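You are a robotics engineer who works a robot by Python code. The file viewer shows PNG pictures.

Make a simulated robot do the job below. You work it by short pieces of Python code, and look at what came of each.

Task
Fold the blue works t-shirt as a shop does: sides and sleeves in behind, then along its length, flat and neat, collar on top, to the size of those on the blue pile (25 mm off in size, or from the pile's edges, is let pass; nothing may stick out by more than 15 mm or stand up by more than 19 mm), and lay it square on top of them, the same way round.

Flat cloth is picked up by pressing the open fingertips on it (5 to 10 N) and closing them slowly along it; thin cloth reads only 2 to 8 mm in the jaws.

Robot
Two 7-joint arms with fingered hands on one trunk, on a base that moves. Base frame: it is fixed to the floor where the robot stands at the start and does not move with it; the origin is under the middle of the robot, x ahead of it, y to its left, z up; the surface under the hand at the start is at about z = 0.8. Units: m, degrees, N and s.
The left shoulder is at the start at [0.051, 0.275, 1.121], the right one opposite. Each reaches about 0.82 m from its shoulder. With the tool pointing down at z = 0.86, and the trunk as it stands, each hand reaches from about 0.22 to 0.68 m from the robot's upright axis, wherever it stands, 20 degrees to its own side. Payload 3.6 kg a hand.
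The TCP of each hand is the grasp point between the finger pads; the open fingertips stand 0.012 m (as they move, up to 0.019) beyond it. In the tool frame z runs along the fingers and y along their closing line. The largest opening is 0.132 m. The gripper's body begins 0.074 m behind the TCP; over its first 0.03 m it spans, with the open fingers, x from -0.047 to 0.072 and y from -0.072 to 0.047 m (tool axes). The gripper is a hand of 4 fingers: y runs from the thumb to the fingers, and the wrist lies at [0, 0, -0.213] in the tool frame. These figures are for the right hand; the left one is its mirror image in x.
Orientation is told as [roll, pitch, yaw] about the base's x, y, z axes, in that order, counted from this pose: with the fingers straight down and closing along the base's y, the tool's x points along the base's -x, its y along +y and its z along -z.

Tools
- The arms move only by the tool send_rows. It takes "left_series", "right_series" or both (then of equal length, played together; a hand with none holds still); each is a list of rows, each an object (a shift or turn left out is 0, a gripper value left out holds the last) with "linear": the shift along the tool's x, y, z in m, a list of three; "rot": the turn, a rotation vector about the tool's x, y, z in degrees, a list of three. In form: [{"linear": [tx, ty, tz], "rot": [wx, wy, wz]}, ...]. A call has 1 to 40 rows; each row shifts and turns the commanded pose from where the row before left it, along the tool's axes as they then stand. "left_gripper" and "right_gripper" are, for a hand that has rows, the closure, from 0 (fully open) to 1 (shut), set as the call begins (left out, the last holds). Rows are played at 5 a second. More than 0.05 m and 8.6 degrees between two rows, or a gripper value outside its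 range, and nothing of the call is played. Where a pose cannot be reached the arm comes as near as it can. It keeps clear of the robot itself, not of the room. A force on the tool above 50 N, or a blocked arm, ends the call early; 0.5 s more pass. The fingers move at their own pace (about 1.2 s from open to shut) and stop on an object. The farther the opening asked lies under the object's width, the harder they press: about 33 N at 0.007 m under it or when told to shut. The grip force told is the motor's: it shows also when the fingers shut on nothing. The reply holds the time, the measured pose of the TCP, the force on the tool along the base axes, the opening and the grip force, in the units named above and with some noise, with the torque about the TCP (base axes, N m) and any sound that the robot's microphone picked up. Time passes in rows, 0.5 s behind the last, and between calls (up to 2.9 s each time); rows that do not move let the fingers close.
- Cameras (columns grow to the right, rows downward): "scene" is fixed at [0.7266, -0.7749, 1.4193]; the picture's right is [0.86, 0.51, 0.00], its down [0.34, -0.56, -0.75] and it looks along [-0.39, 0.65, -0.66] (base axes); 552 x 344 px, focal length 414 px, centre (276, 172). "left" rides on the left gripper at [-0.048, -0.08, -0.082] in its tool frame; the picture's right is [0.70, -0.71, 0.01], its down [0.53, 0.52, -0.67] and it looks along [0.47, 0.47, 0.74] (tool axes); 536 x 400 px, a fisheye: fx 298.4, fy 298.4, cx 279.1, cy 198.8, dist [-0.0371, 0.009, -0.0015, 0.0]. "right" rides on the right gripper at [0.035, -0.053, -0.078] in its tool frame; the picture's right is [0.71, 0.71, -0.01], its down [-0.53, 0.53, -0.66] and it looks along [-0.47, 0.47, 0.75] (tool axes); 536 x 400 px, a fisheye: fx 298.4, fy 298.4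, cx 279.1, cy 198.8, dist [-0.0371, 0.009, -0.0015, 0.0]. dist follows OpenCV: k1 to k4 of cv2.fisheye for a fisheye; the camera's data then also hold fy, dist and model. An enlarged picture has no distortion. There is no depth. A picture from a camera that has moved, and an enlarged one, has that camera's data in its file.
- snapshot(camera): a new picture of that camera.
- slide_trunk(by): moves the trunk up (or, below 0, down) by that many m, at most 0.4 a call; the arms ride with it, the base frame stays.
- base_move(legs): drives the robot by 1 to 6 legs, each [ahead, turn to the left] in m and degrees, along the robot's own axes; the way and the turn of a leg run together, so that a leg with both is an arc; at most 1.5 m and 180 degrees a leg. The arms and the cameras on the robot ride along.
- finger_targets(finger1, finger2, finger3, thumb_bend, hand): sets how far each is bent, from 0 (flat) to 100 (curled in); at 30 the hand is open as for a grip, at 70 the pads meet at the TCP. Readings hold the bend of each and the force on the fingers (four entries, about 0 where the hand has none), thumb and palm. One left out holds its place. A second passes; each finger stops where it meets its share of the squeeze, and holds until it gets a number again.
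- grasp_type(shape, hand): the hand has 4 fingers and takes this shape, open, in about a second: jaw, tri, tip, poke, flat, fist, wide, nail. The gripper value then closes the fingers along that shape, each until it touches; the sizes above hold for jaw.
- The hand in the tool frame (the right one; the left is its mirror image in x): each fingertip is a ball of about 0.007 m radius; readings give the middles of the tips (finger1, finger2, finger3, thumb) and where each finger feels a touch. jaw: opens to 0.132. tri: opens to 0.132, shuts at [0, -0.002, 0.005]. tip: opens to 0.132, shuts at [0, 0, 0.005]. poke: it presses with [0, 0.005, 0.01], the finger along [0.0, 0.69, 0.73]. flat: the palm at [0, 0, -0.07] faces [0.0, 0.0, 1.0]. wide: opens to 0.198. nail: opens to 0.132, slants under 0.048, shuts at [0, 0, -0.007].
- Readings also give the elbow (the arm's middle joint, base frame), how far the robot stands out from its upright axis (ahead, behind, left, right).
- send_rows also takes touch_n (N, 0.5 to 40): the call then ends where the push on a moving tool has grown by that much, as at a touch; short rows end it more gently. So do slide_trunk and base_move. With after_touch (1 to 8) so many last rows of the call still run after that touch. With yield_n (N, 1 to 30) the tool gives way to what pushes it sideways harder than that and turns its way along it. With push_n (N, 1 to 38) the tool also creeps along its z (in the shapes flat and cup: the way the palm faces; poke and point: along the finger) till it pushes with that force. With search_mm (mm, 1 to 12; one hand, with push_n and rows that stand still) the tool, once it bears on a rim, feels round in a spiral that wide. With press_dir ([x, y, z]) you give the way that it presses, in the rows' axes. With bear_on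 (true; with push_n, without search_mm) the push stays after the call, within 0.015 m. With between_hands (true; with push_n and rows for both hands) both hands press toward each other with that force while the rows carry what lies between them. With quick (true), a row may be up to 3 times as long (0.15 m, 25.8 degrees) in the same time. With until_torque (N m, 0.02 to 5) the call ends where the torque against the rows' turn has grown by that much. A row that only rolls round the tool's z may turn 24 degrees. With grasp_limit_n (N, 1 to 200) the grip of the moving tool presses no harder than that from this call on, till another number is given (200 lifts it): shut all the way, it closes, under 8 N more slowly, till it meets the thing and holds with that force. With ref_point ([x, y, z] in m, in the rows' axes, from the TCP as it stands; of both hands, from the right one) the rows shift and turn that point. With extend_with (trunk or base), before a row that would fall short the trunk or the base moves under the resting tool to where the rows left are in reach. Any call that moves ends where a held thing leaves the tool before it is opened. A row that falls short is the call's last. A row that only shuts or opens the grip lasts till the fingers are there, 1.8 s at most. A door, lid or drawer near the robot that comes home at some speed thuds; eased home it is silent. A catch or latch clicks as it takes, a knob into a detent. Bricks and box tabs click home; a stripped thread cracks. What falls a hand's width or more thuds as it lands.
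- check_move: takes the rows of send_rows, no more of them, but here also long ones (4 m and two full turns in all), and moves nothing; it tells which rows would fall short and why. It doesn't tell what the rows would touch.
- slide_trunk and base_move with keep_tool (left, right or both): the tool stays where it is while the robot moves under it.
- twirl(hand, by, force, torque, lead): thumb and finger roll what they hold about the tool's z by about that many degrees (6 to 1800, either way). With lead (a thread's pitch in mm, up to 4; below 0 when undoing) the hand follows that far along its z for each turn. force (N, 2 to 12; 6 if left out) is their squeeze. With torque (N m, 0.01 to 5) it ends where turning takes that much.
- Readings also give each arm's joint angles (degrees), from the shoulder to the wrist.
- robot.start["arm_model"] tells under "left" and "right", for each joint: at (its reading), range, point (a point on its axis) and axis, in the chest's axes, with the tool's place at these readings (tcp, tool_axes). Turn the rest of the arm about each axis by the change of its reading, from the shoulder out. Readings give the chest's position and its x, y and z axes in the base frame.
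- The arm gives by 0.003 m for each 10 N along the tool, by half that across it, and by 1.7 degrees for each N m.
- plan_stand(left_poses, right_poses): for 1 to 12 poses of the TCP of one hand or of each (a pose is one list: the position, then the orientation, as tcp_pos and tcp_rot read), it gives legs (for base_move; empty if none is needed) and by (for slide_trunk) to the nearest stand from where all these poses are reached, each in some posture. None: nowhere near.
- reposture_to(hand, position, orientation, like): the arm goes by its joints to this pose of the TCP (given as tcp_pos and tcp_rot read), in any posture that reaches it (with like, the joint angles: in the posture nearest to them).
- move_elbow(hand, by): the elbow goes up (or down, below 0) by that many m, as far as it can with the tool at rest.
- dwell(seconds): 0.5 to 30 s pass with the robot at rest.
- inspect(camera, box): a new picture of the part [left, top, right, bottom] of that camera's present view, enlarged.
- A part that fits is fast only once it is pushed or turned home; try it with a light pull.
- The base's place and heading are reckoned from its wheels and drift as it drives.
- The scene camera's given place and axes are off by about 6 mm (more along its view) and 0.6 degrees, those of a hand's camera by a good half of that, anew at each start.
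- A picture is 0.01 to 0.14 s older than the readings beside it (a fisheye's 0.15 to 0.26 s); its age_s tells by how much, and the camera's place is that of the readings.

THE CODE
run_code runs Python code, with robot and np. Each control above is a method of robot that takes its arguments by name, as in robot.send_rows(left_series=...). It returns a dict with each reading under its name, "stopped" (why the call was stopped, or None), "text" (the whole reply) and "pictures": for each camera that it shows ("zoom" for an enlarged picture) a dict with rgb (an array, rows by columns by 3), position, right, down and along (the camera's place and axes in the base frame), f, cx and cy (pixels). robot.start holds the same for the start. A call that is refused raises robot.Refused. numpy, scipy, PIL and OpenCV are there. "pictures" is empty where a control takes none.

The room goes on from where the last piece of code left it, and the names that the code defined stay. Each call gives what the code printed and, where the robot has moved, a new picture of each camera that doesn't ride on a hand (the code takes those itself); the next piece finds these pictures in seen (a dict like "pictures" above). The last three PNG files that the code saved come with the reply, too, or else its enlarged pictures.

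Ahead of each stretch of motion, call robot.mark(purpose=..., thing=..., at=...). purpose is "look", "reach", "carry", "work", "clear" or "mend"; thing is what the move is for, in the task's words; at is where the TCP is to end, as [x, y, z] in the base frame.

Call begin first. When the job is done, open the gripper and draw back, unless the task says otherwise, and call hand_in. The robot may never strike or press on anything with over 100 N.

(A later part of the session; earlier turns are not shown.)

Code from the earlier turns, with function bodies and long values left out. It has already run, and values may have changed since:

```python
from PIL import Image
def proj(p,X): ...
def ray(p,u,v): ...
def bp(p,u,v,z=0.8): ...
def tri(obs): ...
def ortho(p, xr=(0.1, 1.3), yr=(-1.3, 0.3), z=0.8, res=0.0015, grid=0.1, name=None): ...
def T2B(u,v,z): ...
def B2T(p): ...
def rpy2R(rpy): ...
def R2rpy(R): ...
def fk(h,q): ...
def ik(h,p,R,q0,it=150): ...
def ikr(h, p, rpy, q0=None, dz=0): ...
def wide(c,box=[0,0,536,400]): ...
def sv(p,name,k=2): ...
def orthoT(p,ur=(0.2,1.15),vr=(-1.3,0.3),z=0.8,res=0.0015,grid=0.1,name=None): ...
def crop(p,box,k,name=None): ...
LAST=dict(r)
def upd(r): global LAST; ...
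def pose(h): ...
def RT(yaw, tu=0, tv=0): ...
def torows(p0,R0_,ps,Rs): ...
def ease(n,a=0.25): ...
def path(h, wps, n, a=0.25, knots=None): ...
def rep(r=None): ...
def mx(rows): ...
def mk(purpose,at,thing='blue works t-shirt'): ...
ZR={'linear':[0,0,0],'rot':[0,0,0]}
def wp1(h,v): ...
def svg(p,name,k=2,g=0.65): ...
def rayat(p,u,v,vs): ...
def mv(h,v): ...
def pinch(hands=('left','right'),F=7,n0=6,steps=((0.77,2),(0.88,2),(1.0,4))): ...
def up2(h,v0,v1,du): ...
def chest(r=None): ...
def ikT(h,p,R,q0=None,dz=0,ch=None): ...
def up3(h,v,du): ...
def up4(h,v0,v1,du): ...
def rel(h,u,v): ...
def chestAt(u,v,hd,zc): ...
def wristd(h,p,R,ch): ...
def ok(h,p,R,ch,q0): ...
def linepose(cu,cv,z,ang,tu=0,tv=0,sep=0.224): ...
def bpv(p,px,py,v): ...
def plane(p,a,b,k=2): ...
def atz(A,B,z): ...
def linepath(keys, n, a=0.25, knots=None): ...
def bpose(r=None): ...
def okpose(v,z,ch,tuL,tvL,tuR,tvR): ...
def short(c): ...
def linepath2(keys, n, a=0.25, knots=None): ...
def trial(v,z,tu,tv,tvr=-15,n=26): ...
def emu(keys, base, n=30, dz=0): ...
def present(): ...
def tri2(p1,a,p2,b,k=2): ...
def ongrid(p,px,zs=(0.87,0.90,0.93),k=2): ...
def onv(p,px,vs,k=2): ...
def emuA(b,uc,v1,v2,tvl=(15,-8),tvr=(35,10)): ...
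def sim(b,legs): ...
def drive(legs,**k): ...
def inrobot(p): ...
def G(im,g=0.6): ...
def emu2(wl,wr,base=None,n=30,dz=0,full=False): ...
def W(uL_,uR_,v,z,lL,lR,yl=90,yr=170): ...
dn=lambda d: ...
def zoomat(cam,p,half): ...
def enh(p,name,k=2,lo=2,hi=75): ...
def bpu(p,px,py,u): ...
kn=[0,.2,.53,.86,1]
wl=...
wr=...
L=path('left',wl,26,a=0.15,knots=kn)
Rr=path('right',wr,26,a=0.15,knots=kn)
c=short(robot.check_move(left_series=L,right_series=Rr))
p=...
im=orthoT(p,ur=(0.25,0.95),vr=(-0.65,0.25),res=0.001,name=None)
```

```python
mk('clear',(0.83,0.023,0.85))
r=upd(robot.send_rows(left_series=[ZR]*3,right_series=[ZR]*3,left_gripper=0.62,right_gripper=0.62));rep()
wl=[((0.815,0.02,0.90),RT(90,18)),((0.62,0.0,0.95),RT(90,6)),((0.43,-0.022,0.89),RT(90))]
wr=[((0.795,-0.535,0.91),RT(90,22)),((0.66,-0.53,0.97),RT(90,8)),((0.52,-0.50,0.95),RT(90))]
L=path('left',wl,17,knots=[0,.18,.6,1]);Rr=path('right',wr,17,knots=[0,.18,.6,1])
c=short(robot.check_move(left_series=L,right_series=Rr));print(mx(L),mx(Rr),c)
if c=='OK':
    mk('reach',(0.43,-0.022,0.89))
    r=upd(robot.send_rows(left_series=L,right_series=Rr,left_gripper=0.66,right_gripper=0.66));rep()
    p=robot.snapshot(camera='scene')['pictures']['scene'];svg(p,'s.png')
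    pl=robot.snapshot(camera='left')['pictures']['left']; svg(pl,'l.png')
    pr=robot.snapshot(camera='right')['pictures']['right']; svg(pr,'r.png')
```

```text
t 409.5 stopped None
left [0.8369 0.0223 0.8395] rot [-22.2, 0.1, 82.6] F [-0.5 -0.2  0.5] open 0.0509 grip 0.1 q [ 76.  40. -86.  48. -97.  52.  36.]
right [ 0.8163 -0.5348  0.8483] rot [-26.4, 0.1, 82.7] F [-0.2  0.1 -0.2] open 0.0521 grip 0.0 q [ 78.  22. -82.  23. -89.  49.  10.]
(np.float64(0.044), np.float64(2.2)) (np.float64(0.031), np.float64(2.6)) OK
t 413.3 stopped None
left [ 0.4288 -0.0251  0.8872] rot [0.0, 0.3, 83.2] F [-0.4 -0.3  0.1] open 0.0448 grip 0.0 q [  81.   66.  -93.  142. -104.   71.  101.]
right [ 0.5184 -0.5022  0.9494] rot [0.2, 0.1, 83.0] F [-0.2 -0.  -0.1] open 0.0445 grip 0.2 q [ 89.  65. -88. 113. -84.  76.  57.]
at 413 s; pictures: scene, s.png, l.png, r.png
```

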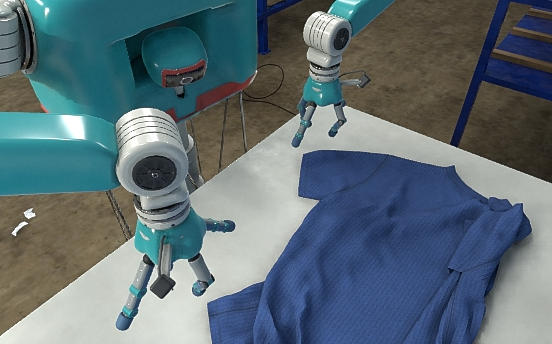

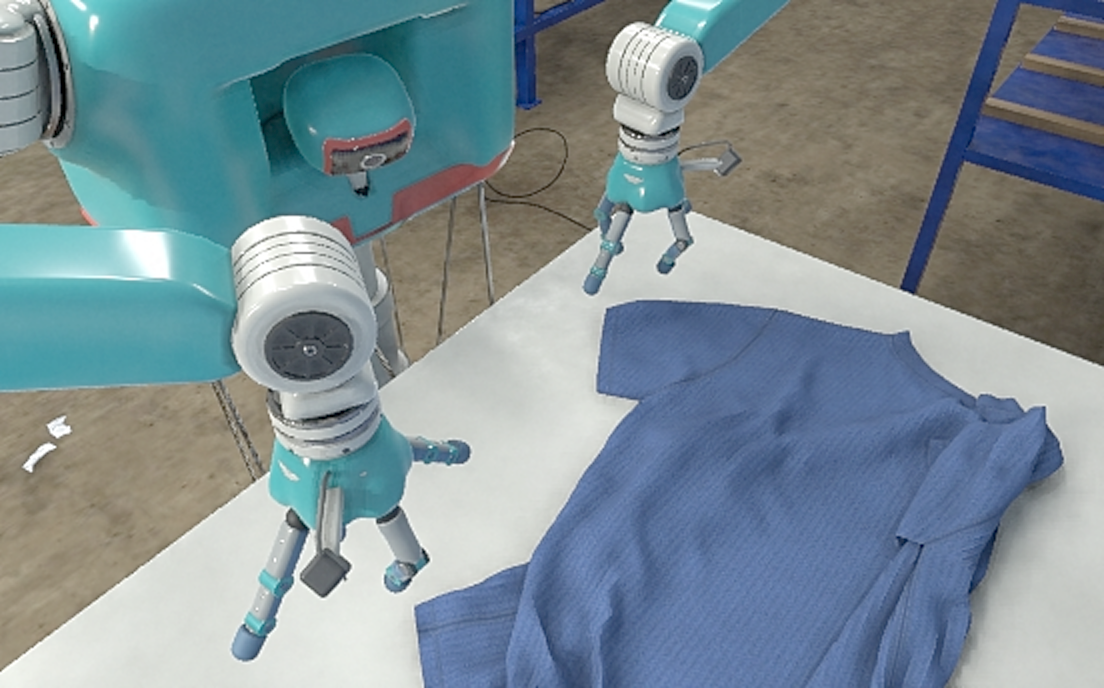

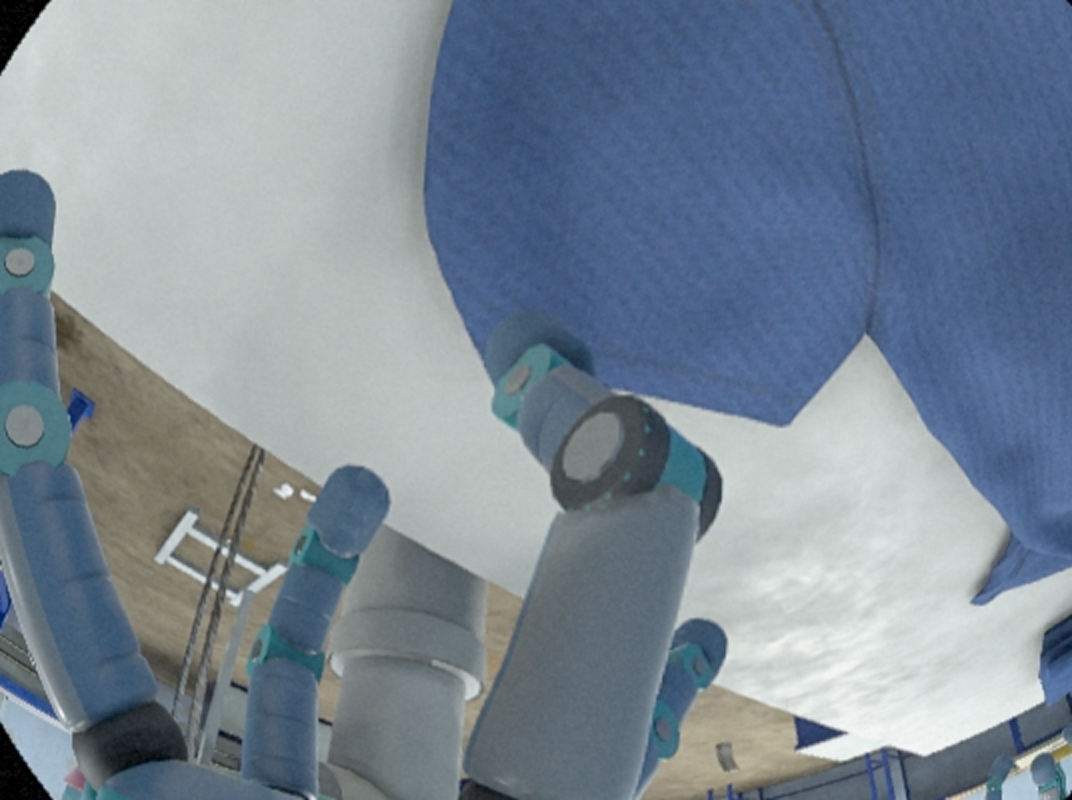

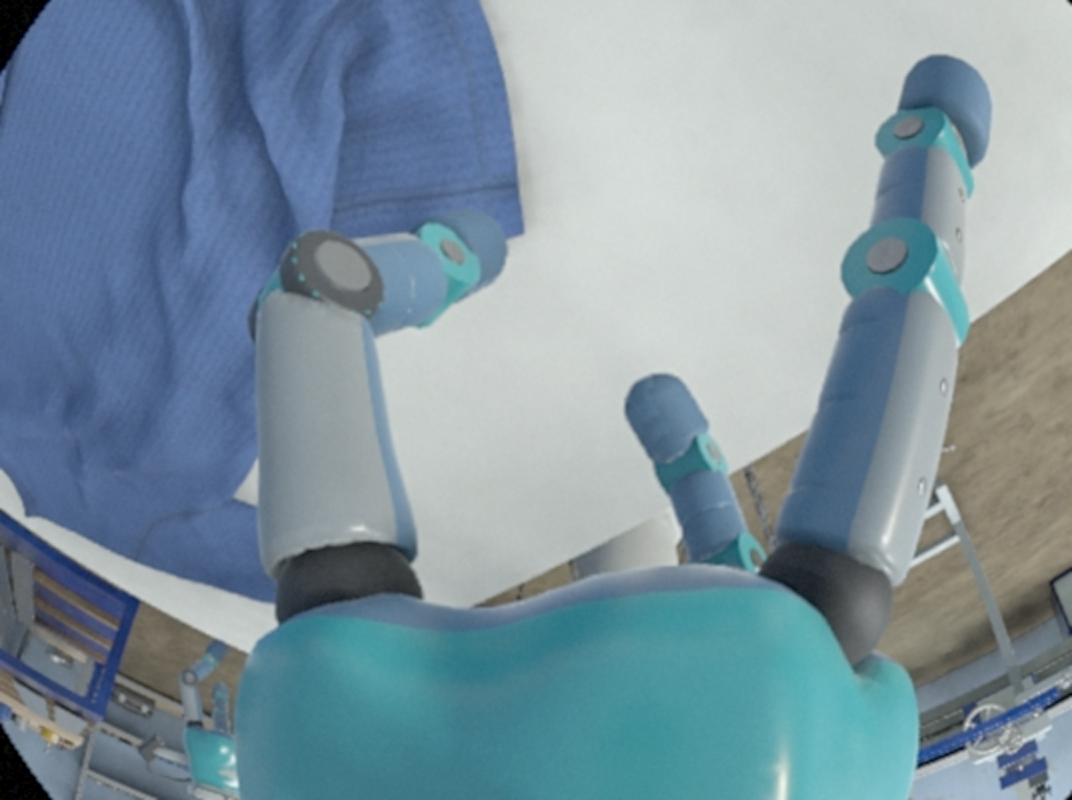

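```python
a=orthoT(p,ur=(0.3,0.95),vr=(-0.65,0.2),z=0.803,res=0.001,grid=0.05);Image.fromarray(G(a)).save('o.png')
b=orthoT(pr,ur=(0.42,0.82),vr=(-0.65,-0.25),z=0.803,res=0.0005,grid=0.05);Image.fromarray(G(b)).save('o2.png')
c=orthoT(pl,ur=(0.33,0.63),vr=(-0.2,0.15),z=0.803,res=0.0005,grid=0.05);Image.fromarray(G(c)).save('o3.png')
print(tri2(p,(416,606),pr,(523,234)), B2T(bp(p,208,303,0.803)), B2T(bp(pr,523/2,117,0.803)))
print(tri2(p,(598,392),pl,(790,425)),tri2(p,(640,400),pl,(868,333)))
```

```text
(array([ 0.497, -0.455,  0.798]), np.float64(0.009)) [ 0.49811926 -0.45221416  0.803     ] [ 0.49951462 -0.46227729  0.803     ]
(array([ 0.469, -0.157,  0.809]), np.float64(0.006)) (array([ 0.514, -0.14 ,  0.808]), np.float64(0.0))
at 413 s; pictures: o.png, o2.png, o3.png
```

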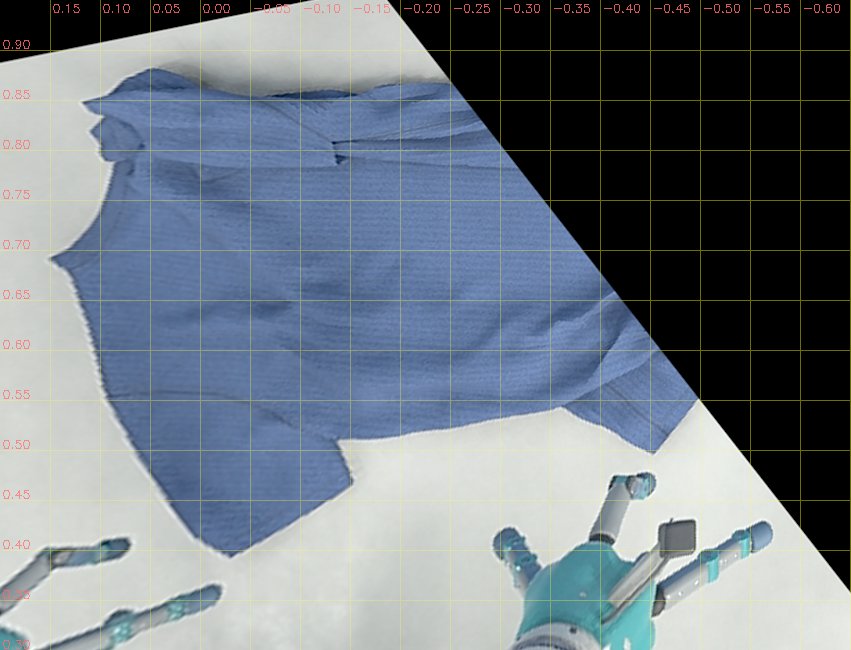

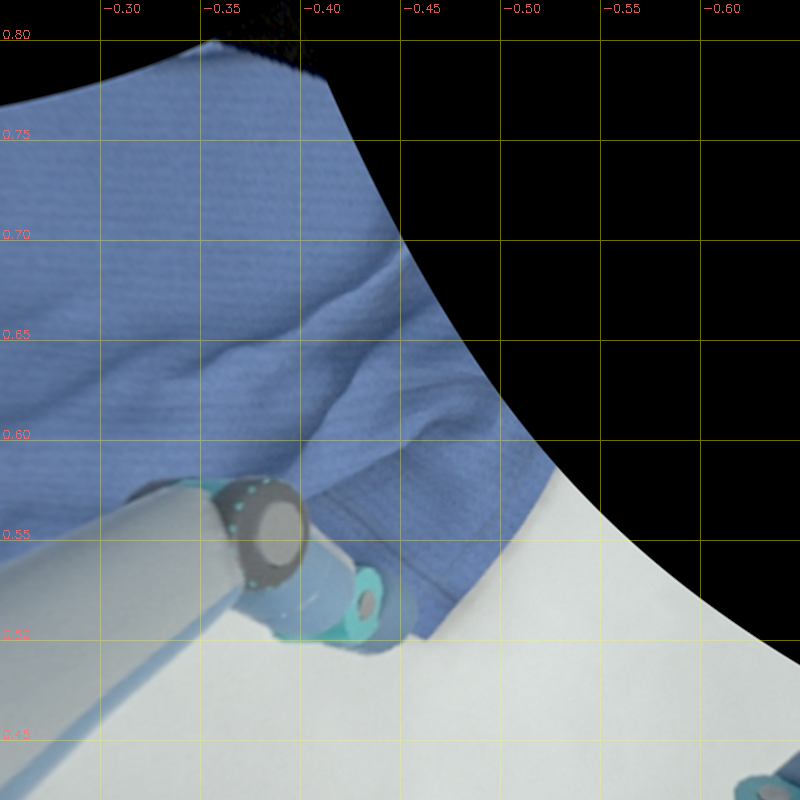

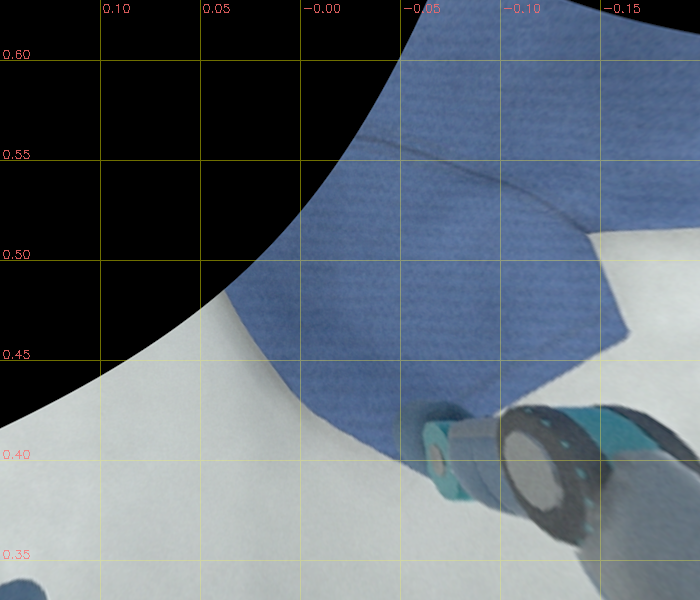

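```python
z1=zoomat('scene',(0.43,-0.04,0.81),45);svg(z1,'a.png',k=2)
z2=wide('left',[170,70,330,230]);svg(z2,'b.png',k=2)
print(tri2(p,(640,300),pl,(428,235)),tri2(p,(607,308),pl,(497,385)),tri2(p,(607,308),pl,(428,235)))
```

```text
(array([ 0.427, -0.005,  0.813]), np.float64(0.005)) (array([ 0.409, -0.053,  0.826]), np.float64(0.001)) (array([ 0.397, -0.013,  0.782]), np.float64(0.028))
at 413 s; pictures: a.png, b.png
```

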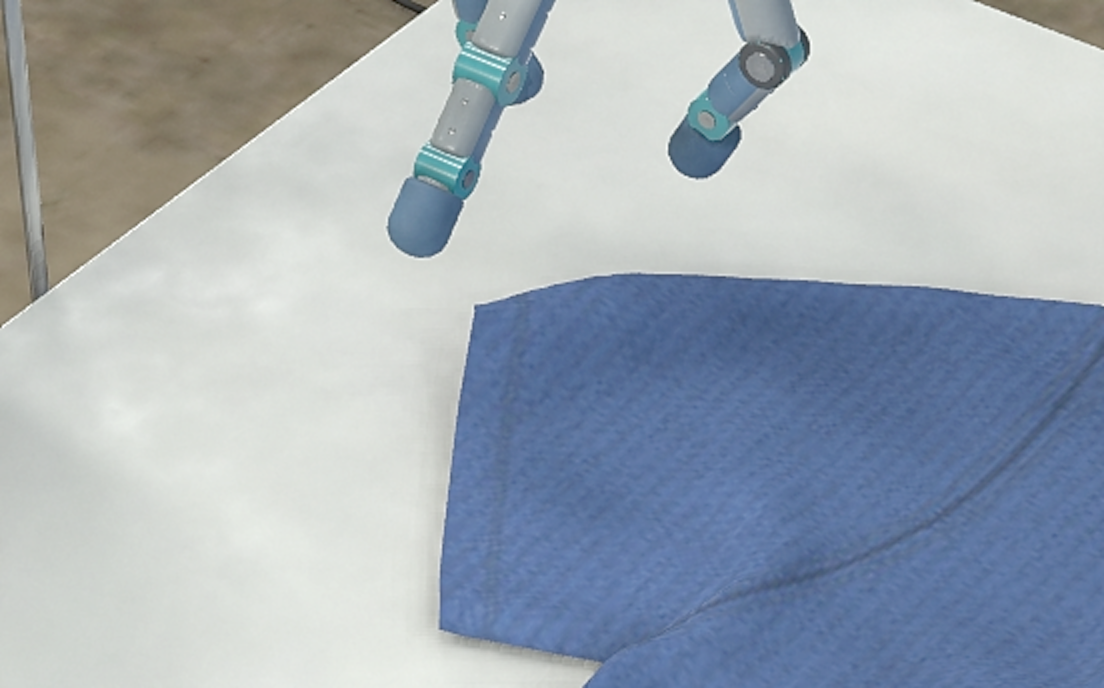

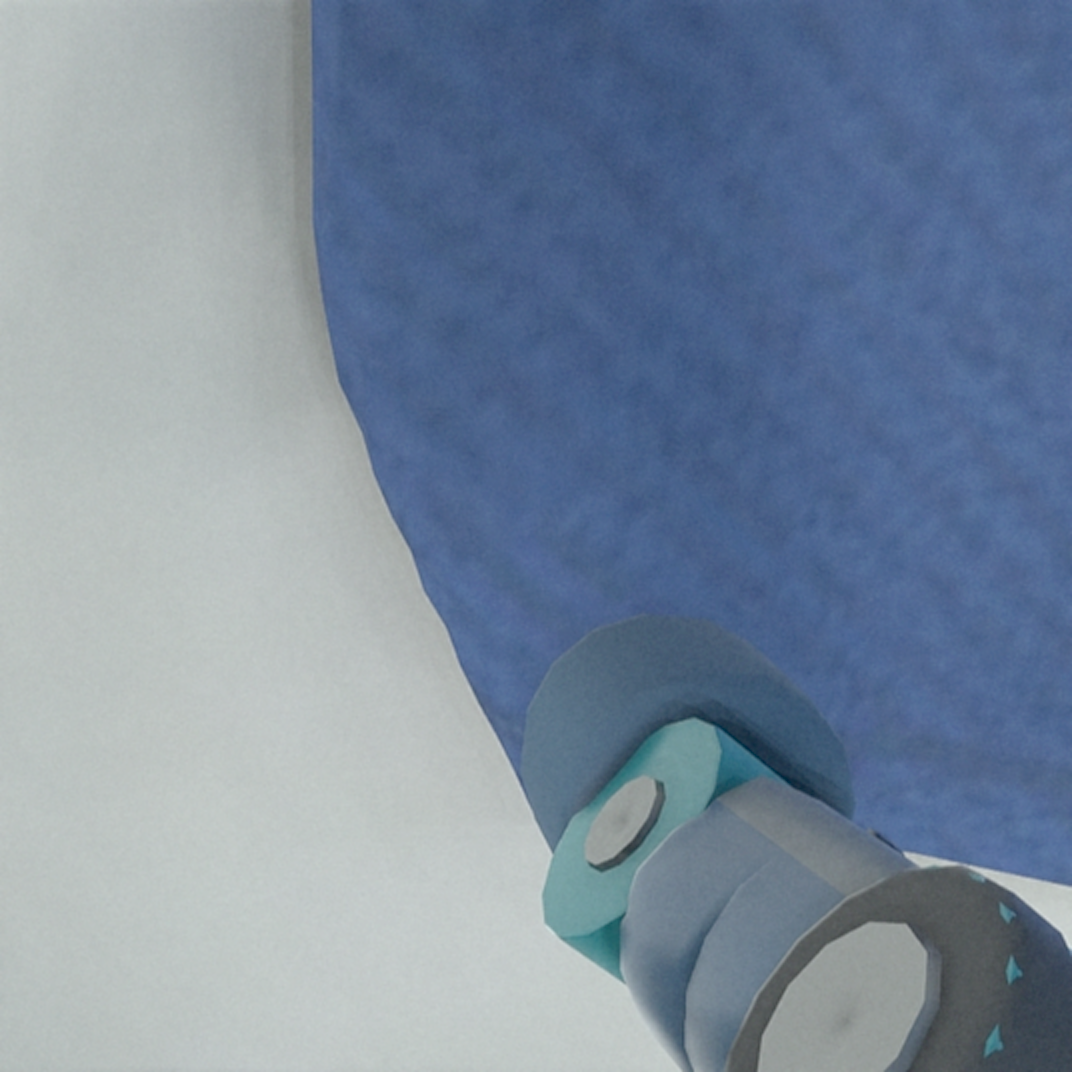

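```python
Rr=path('right',[((0.531,-0.458,0.87),RT(58)),((0.531,-0.456,0.832),RT(53))],9,knots=[0,.7,1])
c=short(robot.check_move(right_series=Rr));print(mx(Rr),c)
if c=='OK':
    mk('reach',(0.531,-0.456,0.818))
    r=upd(robot.send_rows(right_series=Rr,right_gripper=0.68));rep()
    pr=robot.snapshot(camera='right')['pictures']['right']; svg(pr,'r.png')
    z1=zoomat('right',(0.43,-0.04,0.81),40);svg(z1,'a.png',k=2)
```

```text
(np.float64(0.021), np.float64(6.8)) OK
t 415.6 stopped None
left [ 0.4292 -0.025   0.8874] rot [0.0, 0.3, 83.1] F [-0.5 -0.6  0.2] open 0.0448 grip 0.1 q [  81.   66.  -93.  142. -104.   71.  101.]
right [ 0.5318 -0.4555  0.8317] rot [0.3, -0.2, 45.9] F [-0.1  0.1  0.1] open 0.0418 grip 0.1 q [ 80.  50. -94. 104. -96.  66. 101.]
at 416 s; pictures: scene, r.png, a.png
```

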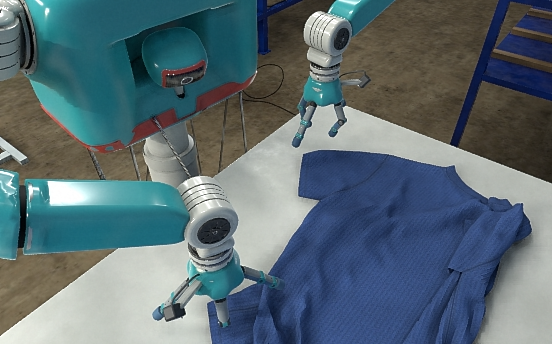

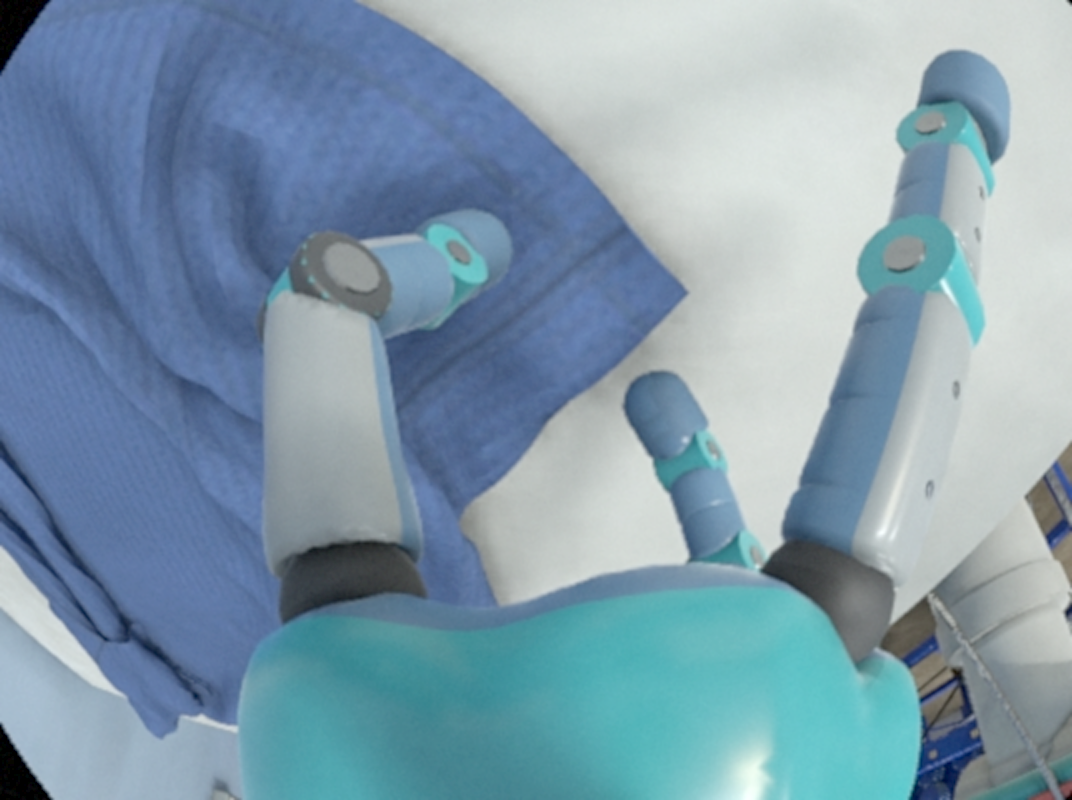

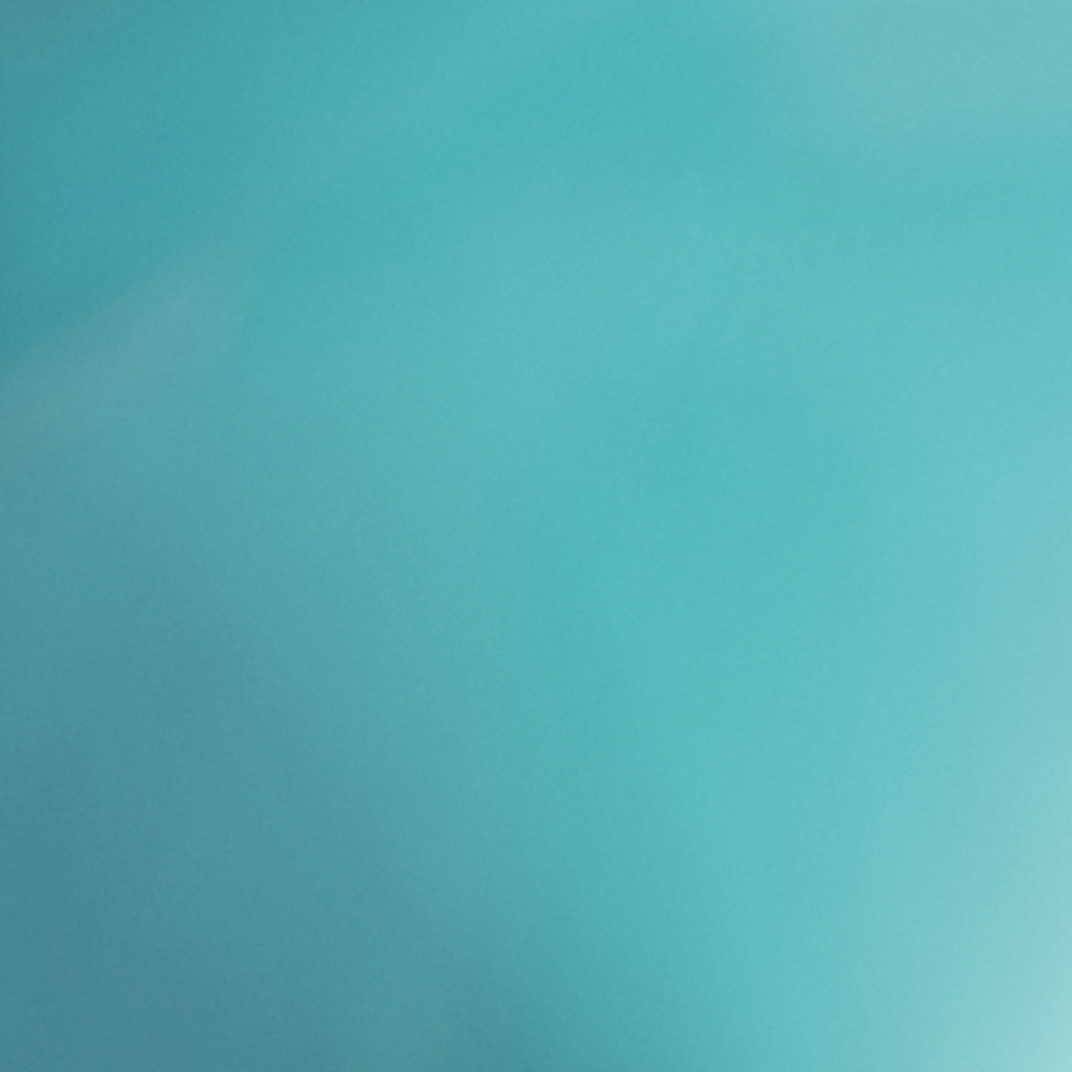

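```python
L=path('left',[((0.452,-0.012,0.85),RT(55)),((0.456,-0.011,0.822),RT(45))],9,knots=[0,.7,1])
Rr=path('right',[((0.535,-0.458,0.826),RT(53))],9)
c=short(robot.check_move(left_series=L,right_series=Rr));print(mx(L),c)
if c=='OK':
    mk('reach',(0.456,-0.011,0.809))
    r=upd(robot.send_rows(left_series=L,right_series=Rr));rep()
    pl=robot.snapshot(camera='left')['pictures']['left']; svg(pl,'l0.png')
    pinch(F=6)
    pl=robot.snapshot(camera='left')['pictures']['left']; svg(pl,'l.png')
    pr=robot.snapshot(camera='right')['pictures']['right']; svg(pr,'r.png')
```

```text
(np.float64(0.013), np.float64(7.4)) OK
t 417.8 stopped None
left [ 0.4564 -0.0109  0.8227] rot [0.1, -0.2, 37.7] F [-0.7 -0.3 -0.2] open 0.0448 grip 0.0 q [  76.   63. -101.  132. -112.   64.   51.]
right [ 0.5348 -0.4582  0.8266] rot [-0.2, 0.0, 46.0] F [-0.4 -0.1  0.1] open 0.0418 grip 0.1 q [ 80.  50. -94. 103. -97.  66. 100.]
t 419.5 stopped None
left [ 0.4566 -0.0114  0.8133] rot [-0.3, -0.2, 37.7] F [-0.4 -1.1  5.7] open 0.0452 grip 0.0 q [  75.   62. -101.  131. -114.   64.   51.]
right [ 0.5356 -0.4587  0.8167] rot [-0.6, -0.2, 45.9] F [ 0.4 -0.8  6.1] open 0.0422 grip 0.0 q [ 78.  49. -95. 102. -98.  65. 101.]
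t 424.1 stopped None
left [ 0.4567 -0.0117  0.8142] rot [0.0, -0.2, 37.8] F [-0.6 -0.9  7.6] open 0.0 grip 33.2 q [  75.   62. -101.  131. -114.   64.   51.]
right [ 0.5359 -0.4581  0.8171] rot [-0.2, -0.2, 46.0] F [ 0.3 -0.4  5.9] open 0.0 grip 32.7 q [ 78.  49. -95. 102. -98.  65. 100.]
at 426 s; pictures: scene, l0.png, l.png, r.png
```

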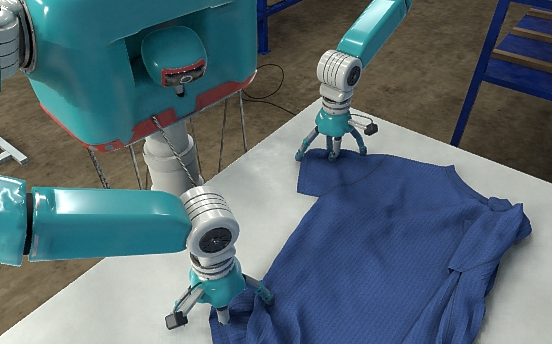

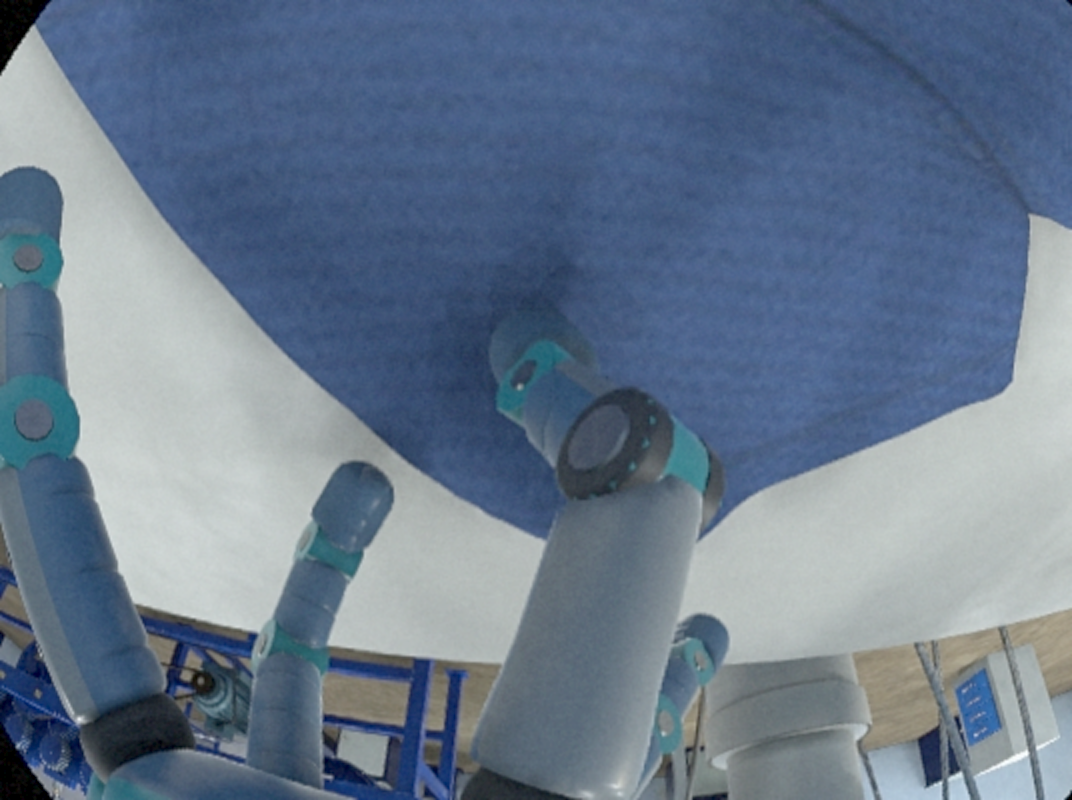

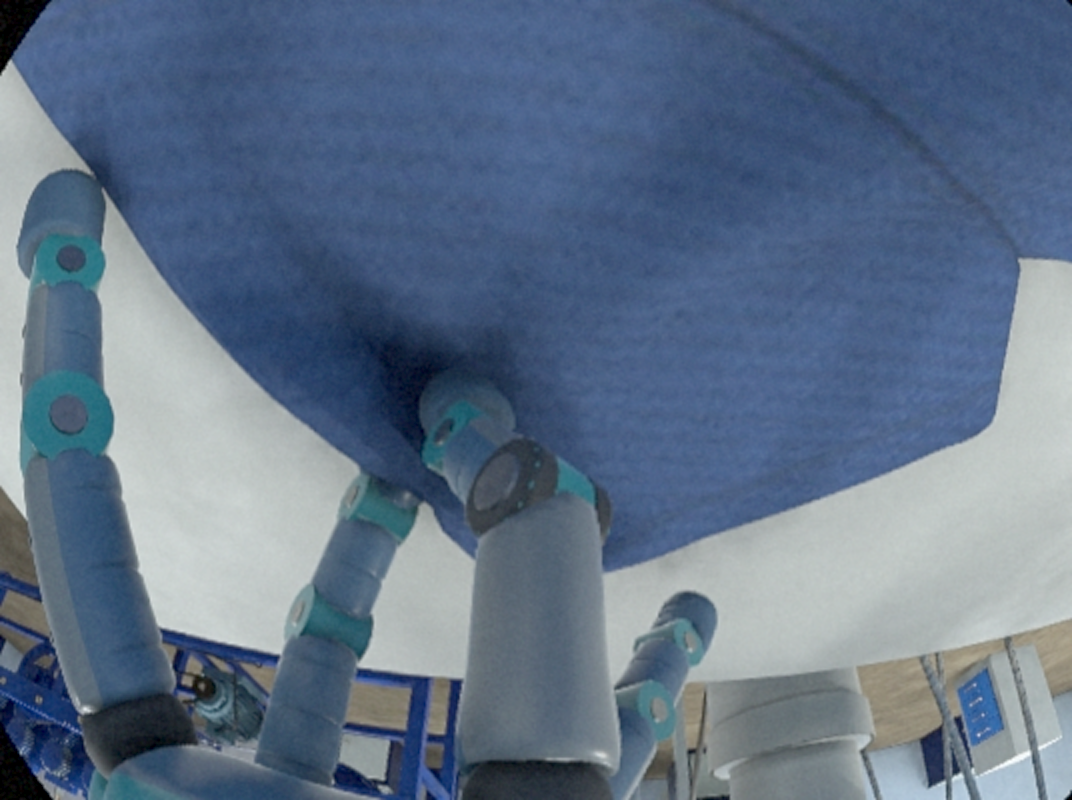

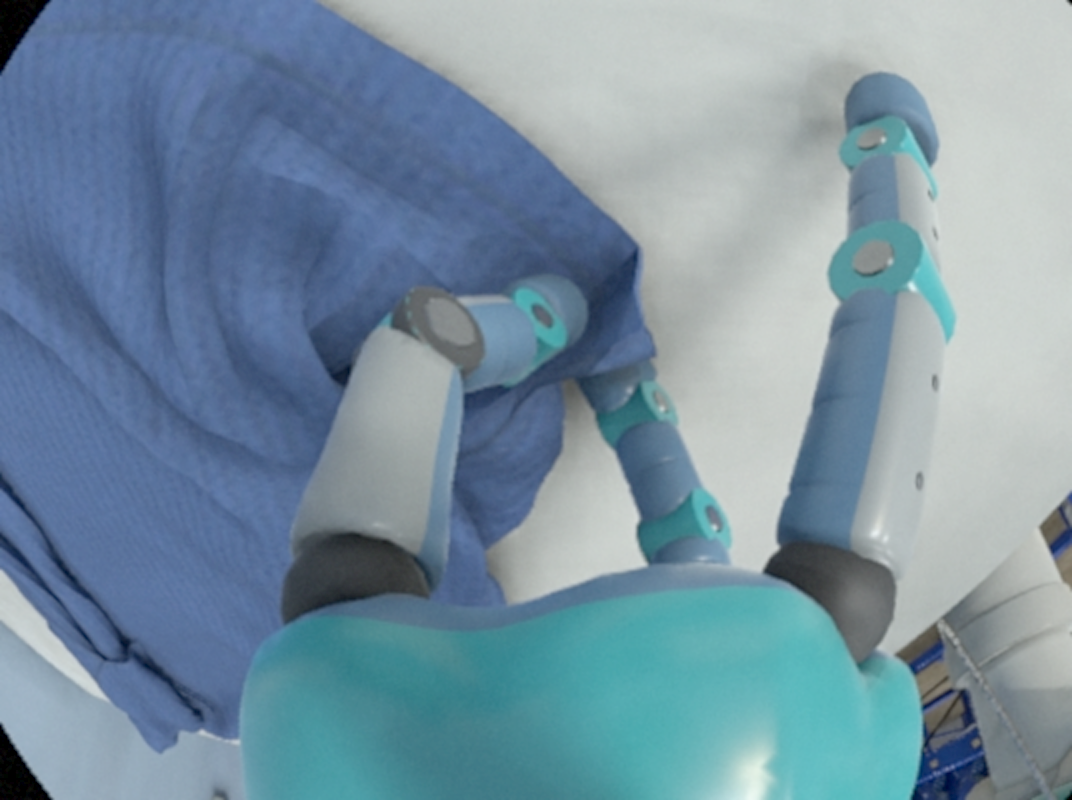

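```python
def op2lift(tu=58,tv=-28,zl=1.41,ua=0.76):
    wl=[((0.465,-0.013,0.875),RT(55,0,-4)),((0.53,-0.02,1.03),RT(80,14,-15)),((0.64,-0.028,1.24),RT(90,36,tv*0.9)),((ua,-0.03,zl),RT(90,tu,tv))]
    wr=[((0.537,-0.468,0.865),RT(62)),((0.565,-0.505,0.98),RT(85,12)),((0.655,-0.52,1.175),RT(90,33)),((ua,-0.522,zl-0.07),RT(90,tu-6))]
    kn=[0,.12,.36,.7,1]
    return wl,wr,path('left',wl,27,a=0.2,knots=kn),path('right',wr,27,a=0.2,knots=kn)
for a in [(58,-28,1.41,0.76),(66,-28,1.44,0.78),(75,-25,1.50,0.80)]:
    wl,wr,L,Rr=op2lift(*a)
    print(a,mx(L),mx(Rr),short(robot.check_move(left_series=L,right_series=Rr))[:300])
    print('   ',ikT('left',*wl[-1]),ikT('right',*wr[-1]))
```

```text
(58, -28, 1.41, 0.76) (np.float64(0.035), np.float64(5.5)) (np.float64(0.031), np.float64(5.0)) OK
    (array([113.,  69., -66.,  74., -81.,  63.,  29.]), 0.0, 0.0, array([0.42, 0.22, 1.34])) (array([117.,  55., -79.,  65., -93.,  68.,  33.]), 0.0, 0.0, array([ 0.36, -0.64,  1.35]))
(66, -28, 1.44, 0.78) (np.float64(0.038), np.float64(5.5)) (np.float64(0.036), np.float64(5.0)) OK
    (array([114.,  67., -66.,  70., -85.,  58.,  25.]), 0.0, 0.0, array([0.42, 0.21, 1.35])) (array([117.,  54., -78.,  62., -97.,  62.,  33.]), 0.0, 0.0, array([ 0.36, -0.64,  1.35]))
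(75, -25, 1.5, 0.8) (np.float64(0.048), np.float64(6.0)) (np.float64(0.047), np.float64(5.5)) OK
    (array([118.,  61., -66.,  60., -90.,  54.,  20.]), 0.0, 0.0, array([0.43, 0.18, 1.36])) (array([120.,  50., -78.,  52., -99.,  55.,  29.]), 0.0, 0.0, array([ 0.37, -0.61,  1.36]))
at 430 s; pictures: scene
```

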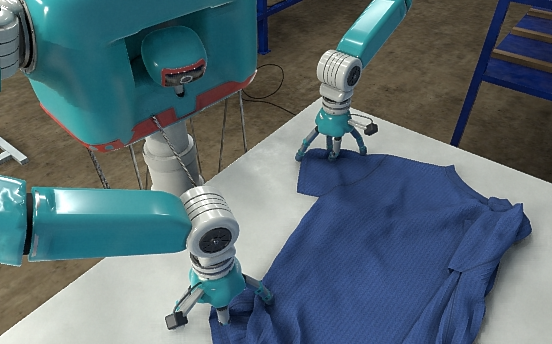

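```python
tu,tv,zl,ua=74,-25,1.43,0.86
wl=[((0.465,-0.013,0.875),RT(55,0,-4)),((0.515,-0.02,1.0),RT(78,10,-14)),((0.625,-0.028,1.16),RT(90,28,-22)),((0.77,-0.03,1.31),RT(90,54,tv)),((ua,-0.03,zl),RT(90,tu,tv))]
wr=[((0.537,-0.468,0.865),RT(62)),((0.56,-0.505,0.96),RT(83,9)),((0.65,-0.52,1.105),RT(90,26)),((0.78,-0.522,1.245),RT(90,50)),((ua,-0.522,zl-0.07),RT(90,tu-4))]
kn=[0,.11,.3,.55,.81,1]
L=path('left',wl,29,a=0.2,knots=kn);Rr=path('right',wr,29,a=0.2,knots=kn)
c=short(robot.check_move(left_series=L,right_series=Rr));print(mx(L),mx(Rr),c)
if c=='OK':
    mk('mend',(ua,-0.03,zl))
    r=upd(robot.send_rows(left_series=L,right_series=Rr));rep()
    p=robot.snapshot(camera='scene')['pictures']['scene'];svg(p,'s.png')
    pl=robot.snapshot(camera='left')['pictures']['left']; svg(pl,'l.png')
    pr=robot.snapshot(camera='right')['pictures']['right']; svg(pr,'r.png')
```

```text
(np.float64(0.035), np.float64(5.8)) (np.float64(0.032), np.float64(5.2)) OK
t 436.8 stopped None
left [ 0.858  -0.025   1.4285] rot [-75.3, 6.7, 58.8] F [-0.5 -1.5  0.4] open 0.0 grip 33.3 q [110.  59. -66.  57. -90.  47.  17.]
right [ 0.8571 -0.5186  1.3596] rot [-69.8, 0.2, 82.9] F [-0.3  0.3 -0.9] open 0.0 grip 32.7 q [ 111.   43.  -73.   46. -107.   48.   29.]
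at 438 s; pictures: scene, s.png, l.png, r.png
```

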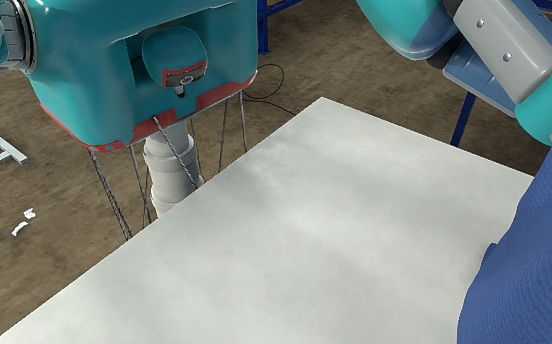

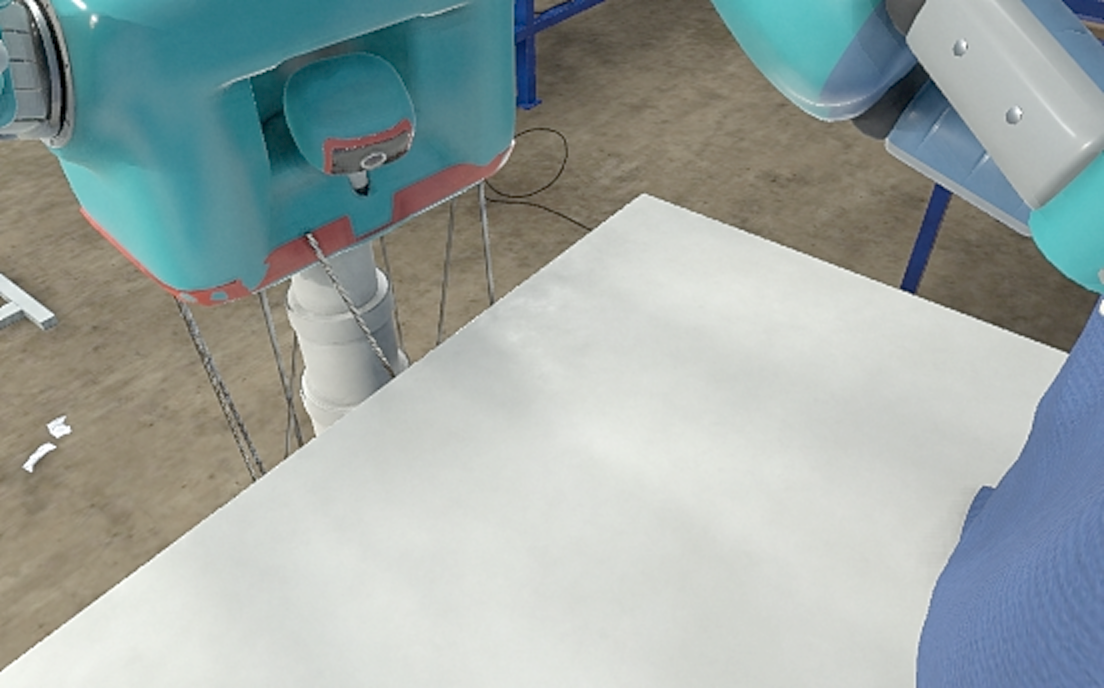

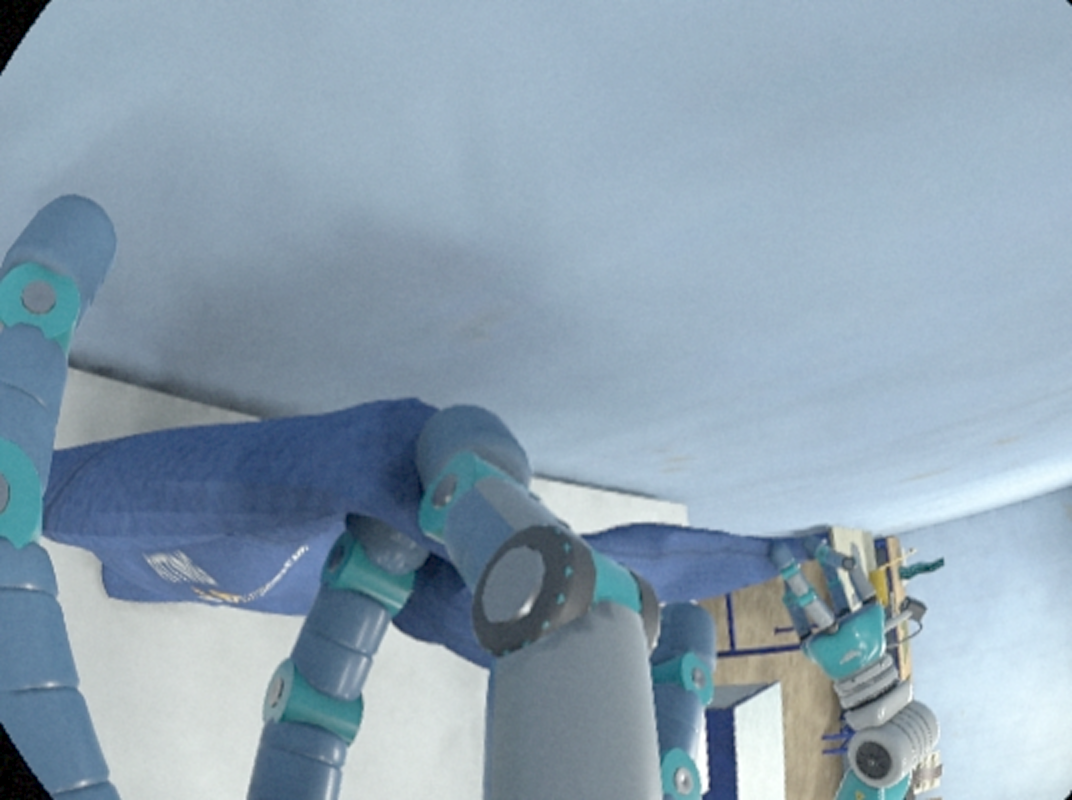

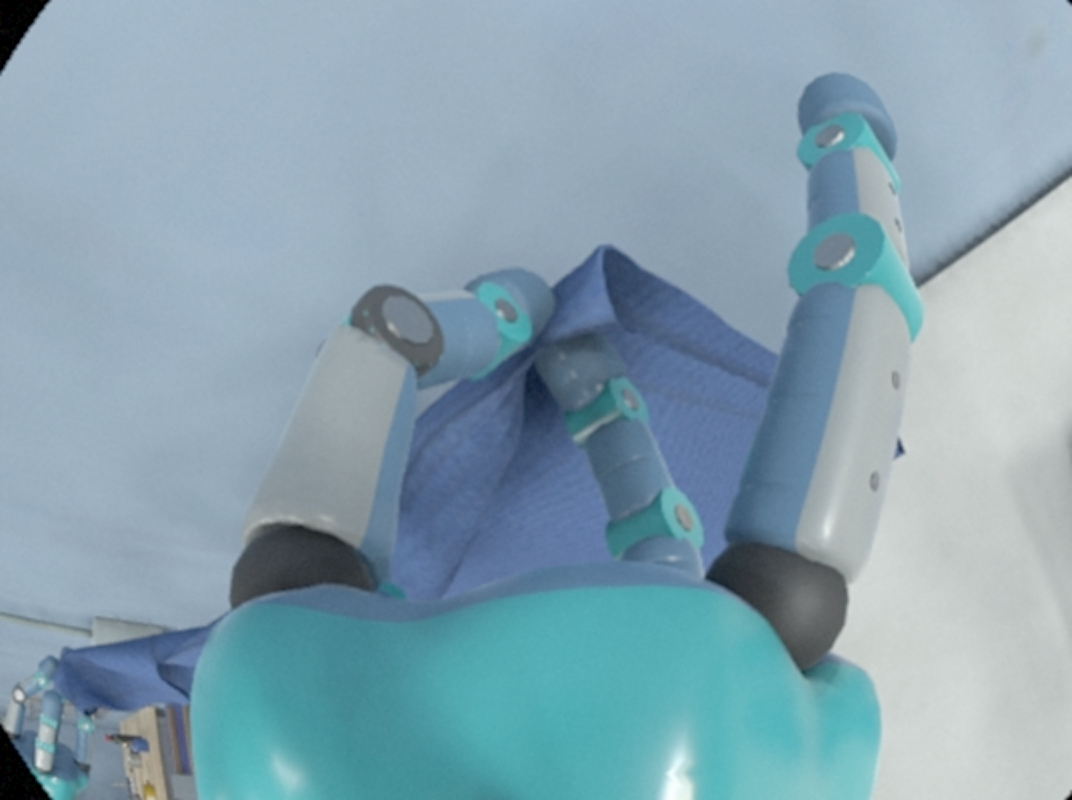

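```python
wl=[((0.72,-0.03,1.375),RT(90,52,-25)),((0.60,-0.03,1.29),RT(90,32,-25)),((0.48,-0.03,1.19),RT(90,12,-22)),((0.385,-0.03,1.09),RT(90,-12,-20)),((0.345,-0.03,1.02),RT(92,-28,-18)),((0.36,-0.03,0.955),RT(100,-22,-15)),((0.44,-0.03,0.90),RT(118,-8,-8)),((0.51,-0.03,0.845),RT(135,0,0))]
wr=[((0.72,-0.522,1.30),RT(90,48)),((0.60,-0.522,1.215),RT(90,28)),((0.48,-0.522,1.12),RT(90,10)),((0.385,-0.522,1.02),RT(90,-5)),((0.345,-0.522,0.95),RT(90,-12)),((0.35,-0.522,0.89),RT(90,-10)),((0.40,-0.522,0.86),RT(90,-4)),((0.44,-0.522,0.838),RT(90,0))]
ql=LAST['left_joint angles'];qr=LAST['right_joint angles']
for a,b in zip(wl,wr):
    x=ikT('left',*a,q0=ql);y=ikT('right',*b,q0=qr);ql=x[0];qr=y[0];print(a[0],x,'\n     ',y)
L=path('left',wl,40,a=0.05,knots=np.linspace(0,1,9));Rr=path('right',wr,40,a=0.05,knots=np.linspace(0,1,9))
print(mx(L),mx(Rr),short(robot.check_move(left_series=L,right_series=Rr)))
```

```text
(0.72, -0.03, 1.375) (array([114.,  73., -67.,  86., -82.,  67.,  39.]), 0.0, 0.0, array([0.4 , 0.24, 1.34])) 
      (array([115.,  62., -79.,  80., -93.,  70.,  40.]), 0.0, 0.0, array([ 0.34, -0.67,  1.34]))
(0.6, -0.03, 1.29) (array([112.,  84., -67., 108., -68.,  75.,  55.]), 0.0, 0.0, array([0.36, 0.28, 1.33])) 
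      (array([116.,  73., -83., 102., -79.,  81.,  48.]), 0.0, 0.0, array([ 0.29, -0.71,  1.34]))
(0.48, -0.03, 1.19) (array([106.,  92., -64., 129., -56.,  77.,  70.]), 0.0, 0.0, array([0.34, 0.31, 1.31])) 
      (array([110.,  82., -84., 123., -70.,  84.,  57.]), 0.0, 0.0, array([ 0.26, -0.75,  1.32]))
(0.385, -0.03, 1.09) (array([ 88.,  91., -60., 143., -48.,  73.,  78.]), 0.0, 0.0, array([0.35, 0.32, 1.27])) 
      (array([ 96.,  84., -84., 138., -71.,  82.,  64.]), 0.0, 0.0, array([ 0.26, -0.77,  1.28]))
(0.345, -0.03, 1.02) (array([ 72.,  85., -64., 143., -52.,  71.,  82.]), 0.007, 1.1, array([0.37, 0.32, 1.22])) 
      (array([ 82.,  82., -85., 141., -79.,  79.,  67.]), 0.0, 0.0, array([ 0.27, -0.77,  1.24]))
(0.36, -0.03, 0.955) (array([ 67.,  79., -70., 143., -71.,  68.,  93.]), 0.0075, 1.2, array([0.39, 0.31, 1.19])) 
      (array([ 71.,  77., -85., 139., -93.,  76.,  70.]), 0.0, 0.0, array([ 0.28, -0.77,  1.19]))
(0.44, -0.03, 0.9) (array([ 71.,  71., -80., 135., -91.,  70., 112.]), 0.0, 0.0, array([0.43, 0.28, 1.18])) 
      (array([  68.,   73.,  -85.,  132., -101.,   73.,   68.]), 0.0, 0.0, array([ 0.29, -0.77,  1.17]))
(0.51, -0.03, 0.845) (array([  68.,   61.,  -83.,  122., -105.,   74.,  129.]), 0.0, 0.0, array([0.45, 0.24, 1.14])) 
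      (array([  66.,   69.,  -85.,  125., -105.,   71.,   66.]), 0.0, 0.0, array([ 0.31, -0.76,  1.15]))
(np.float64(0.034), np.float64(5.1)) (np.float64(0.033), np.float64(4.6)) OK
at 438 s; pictures: scene
```

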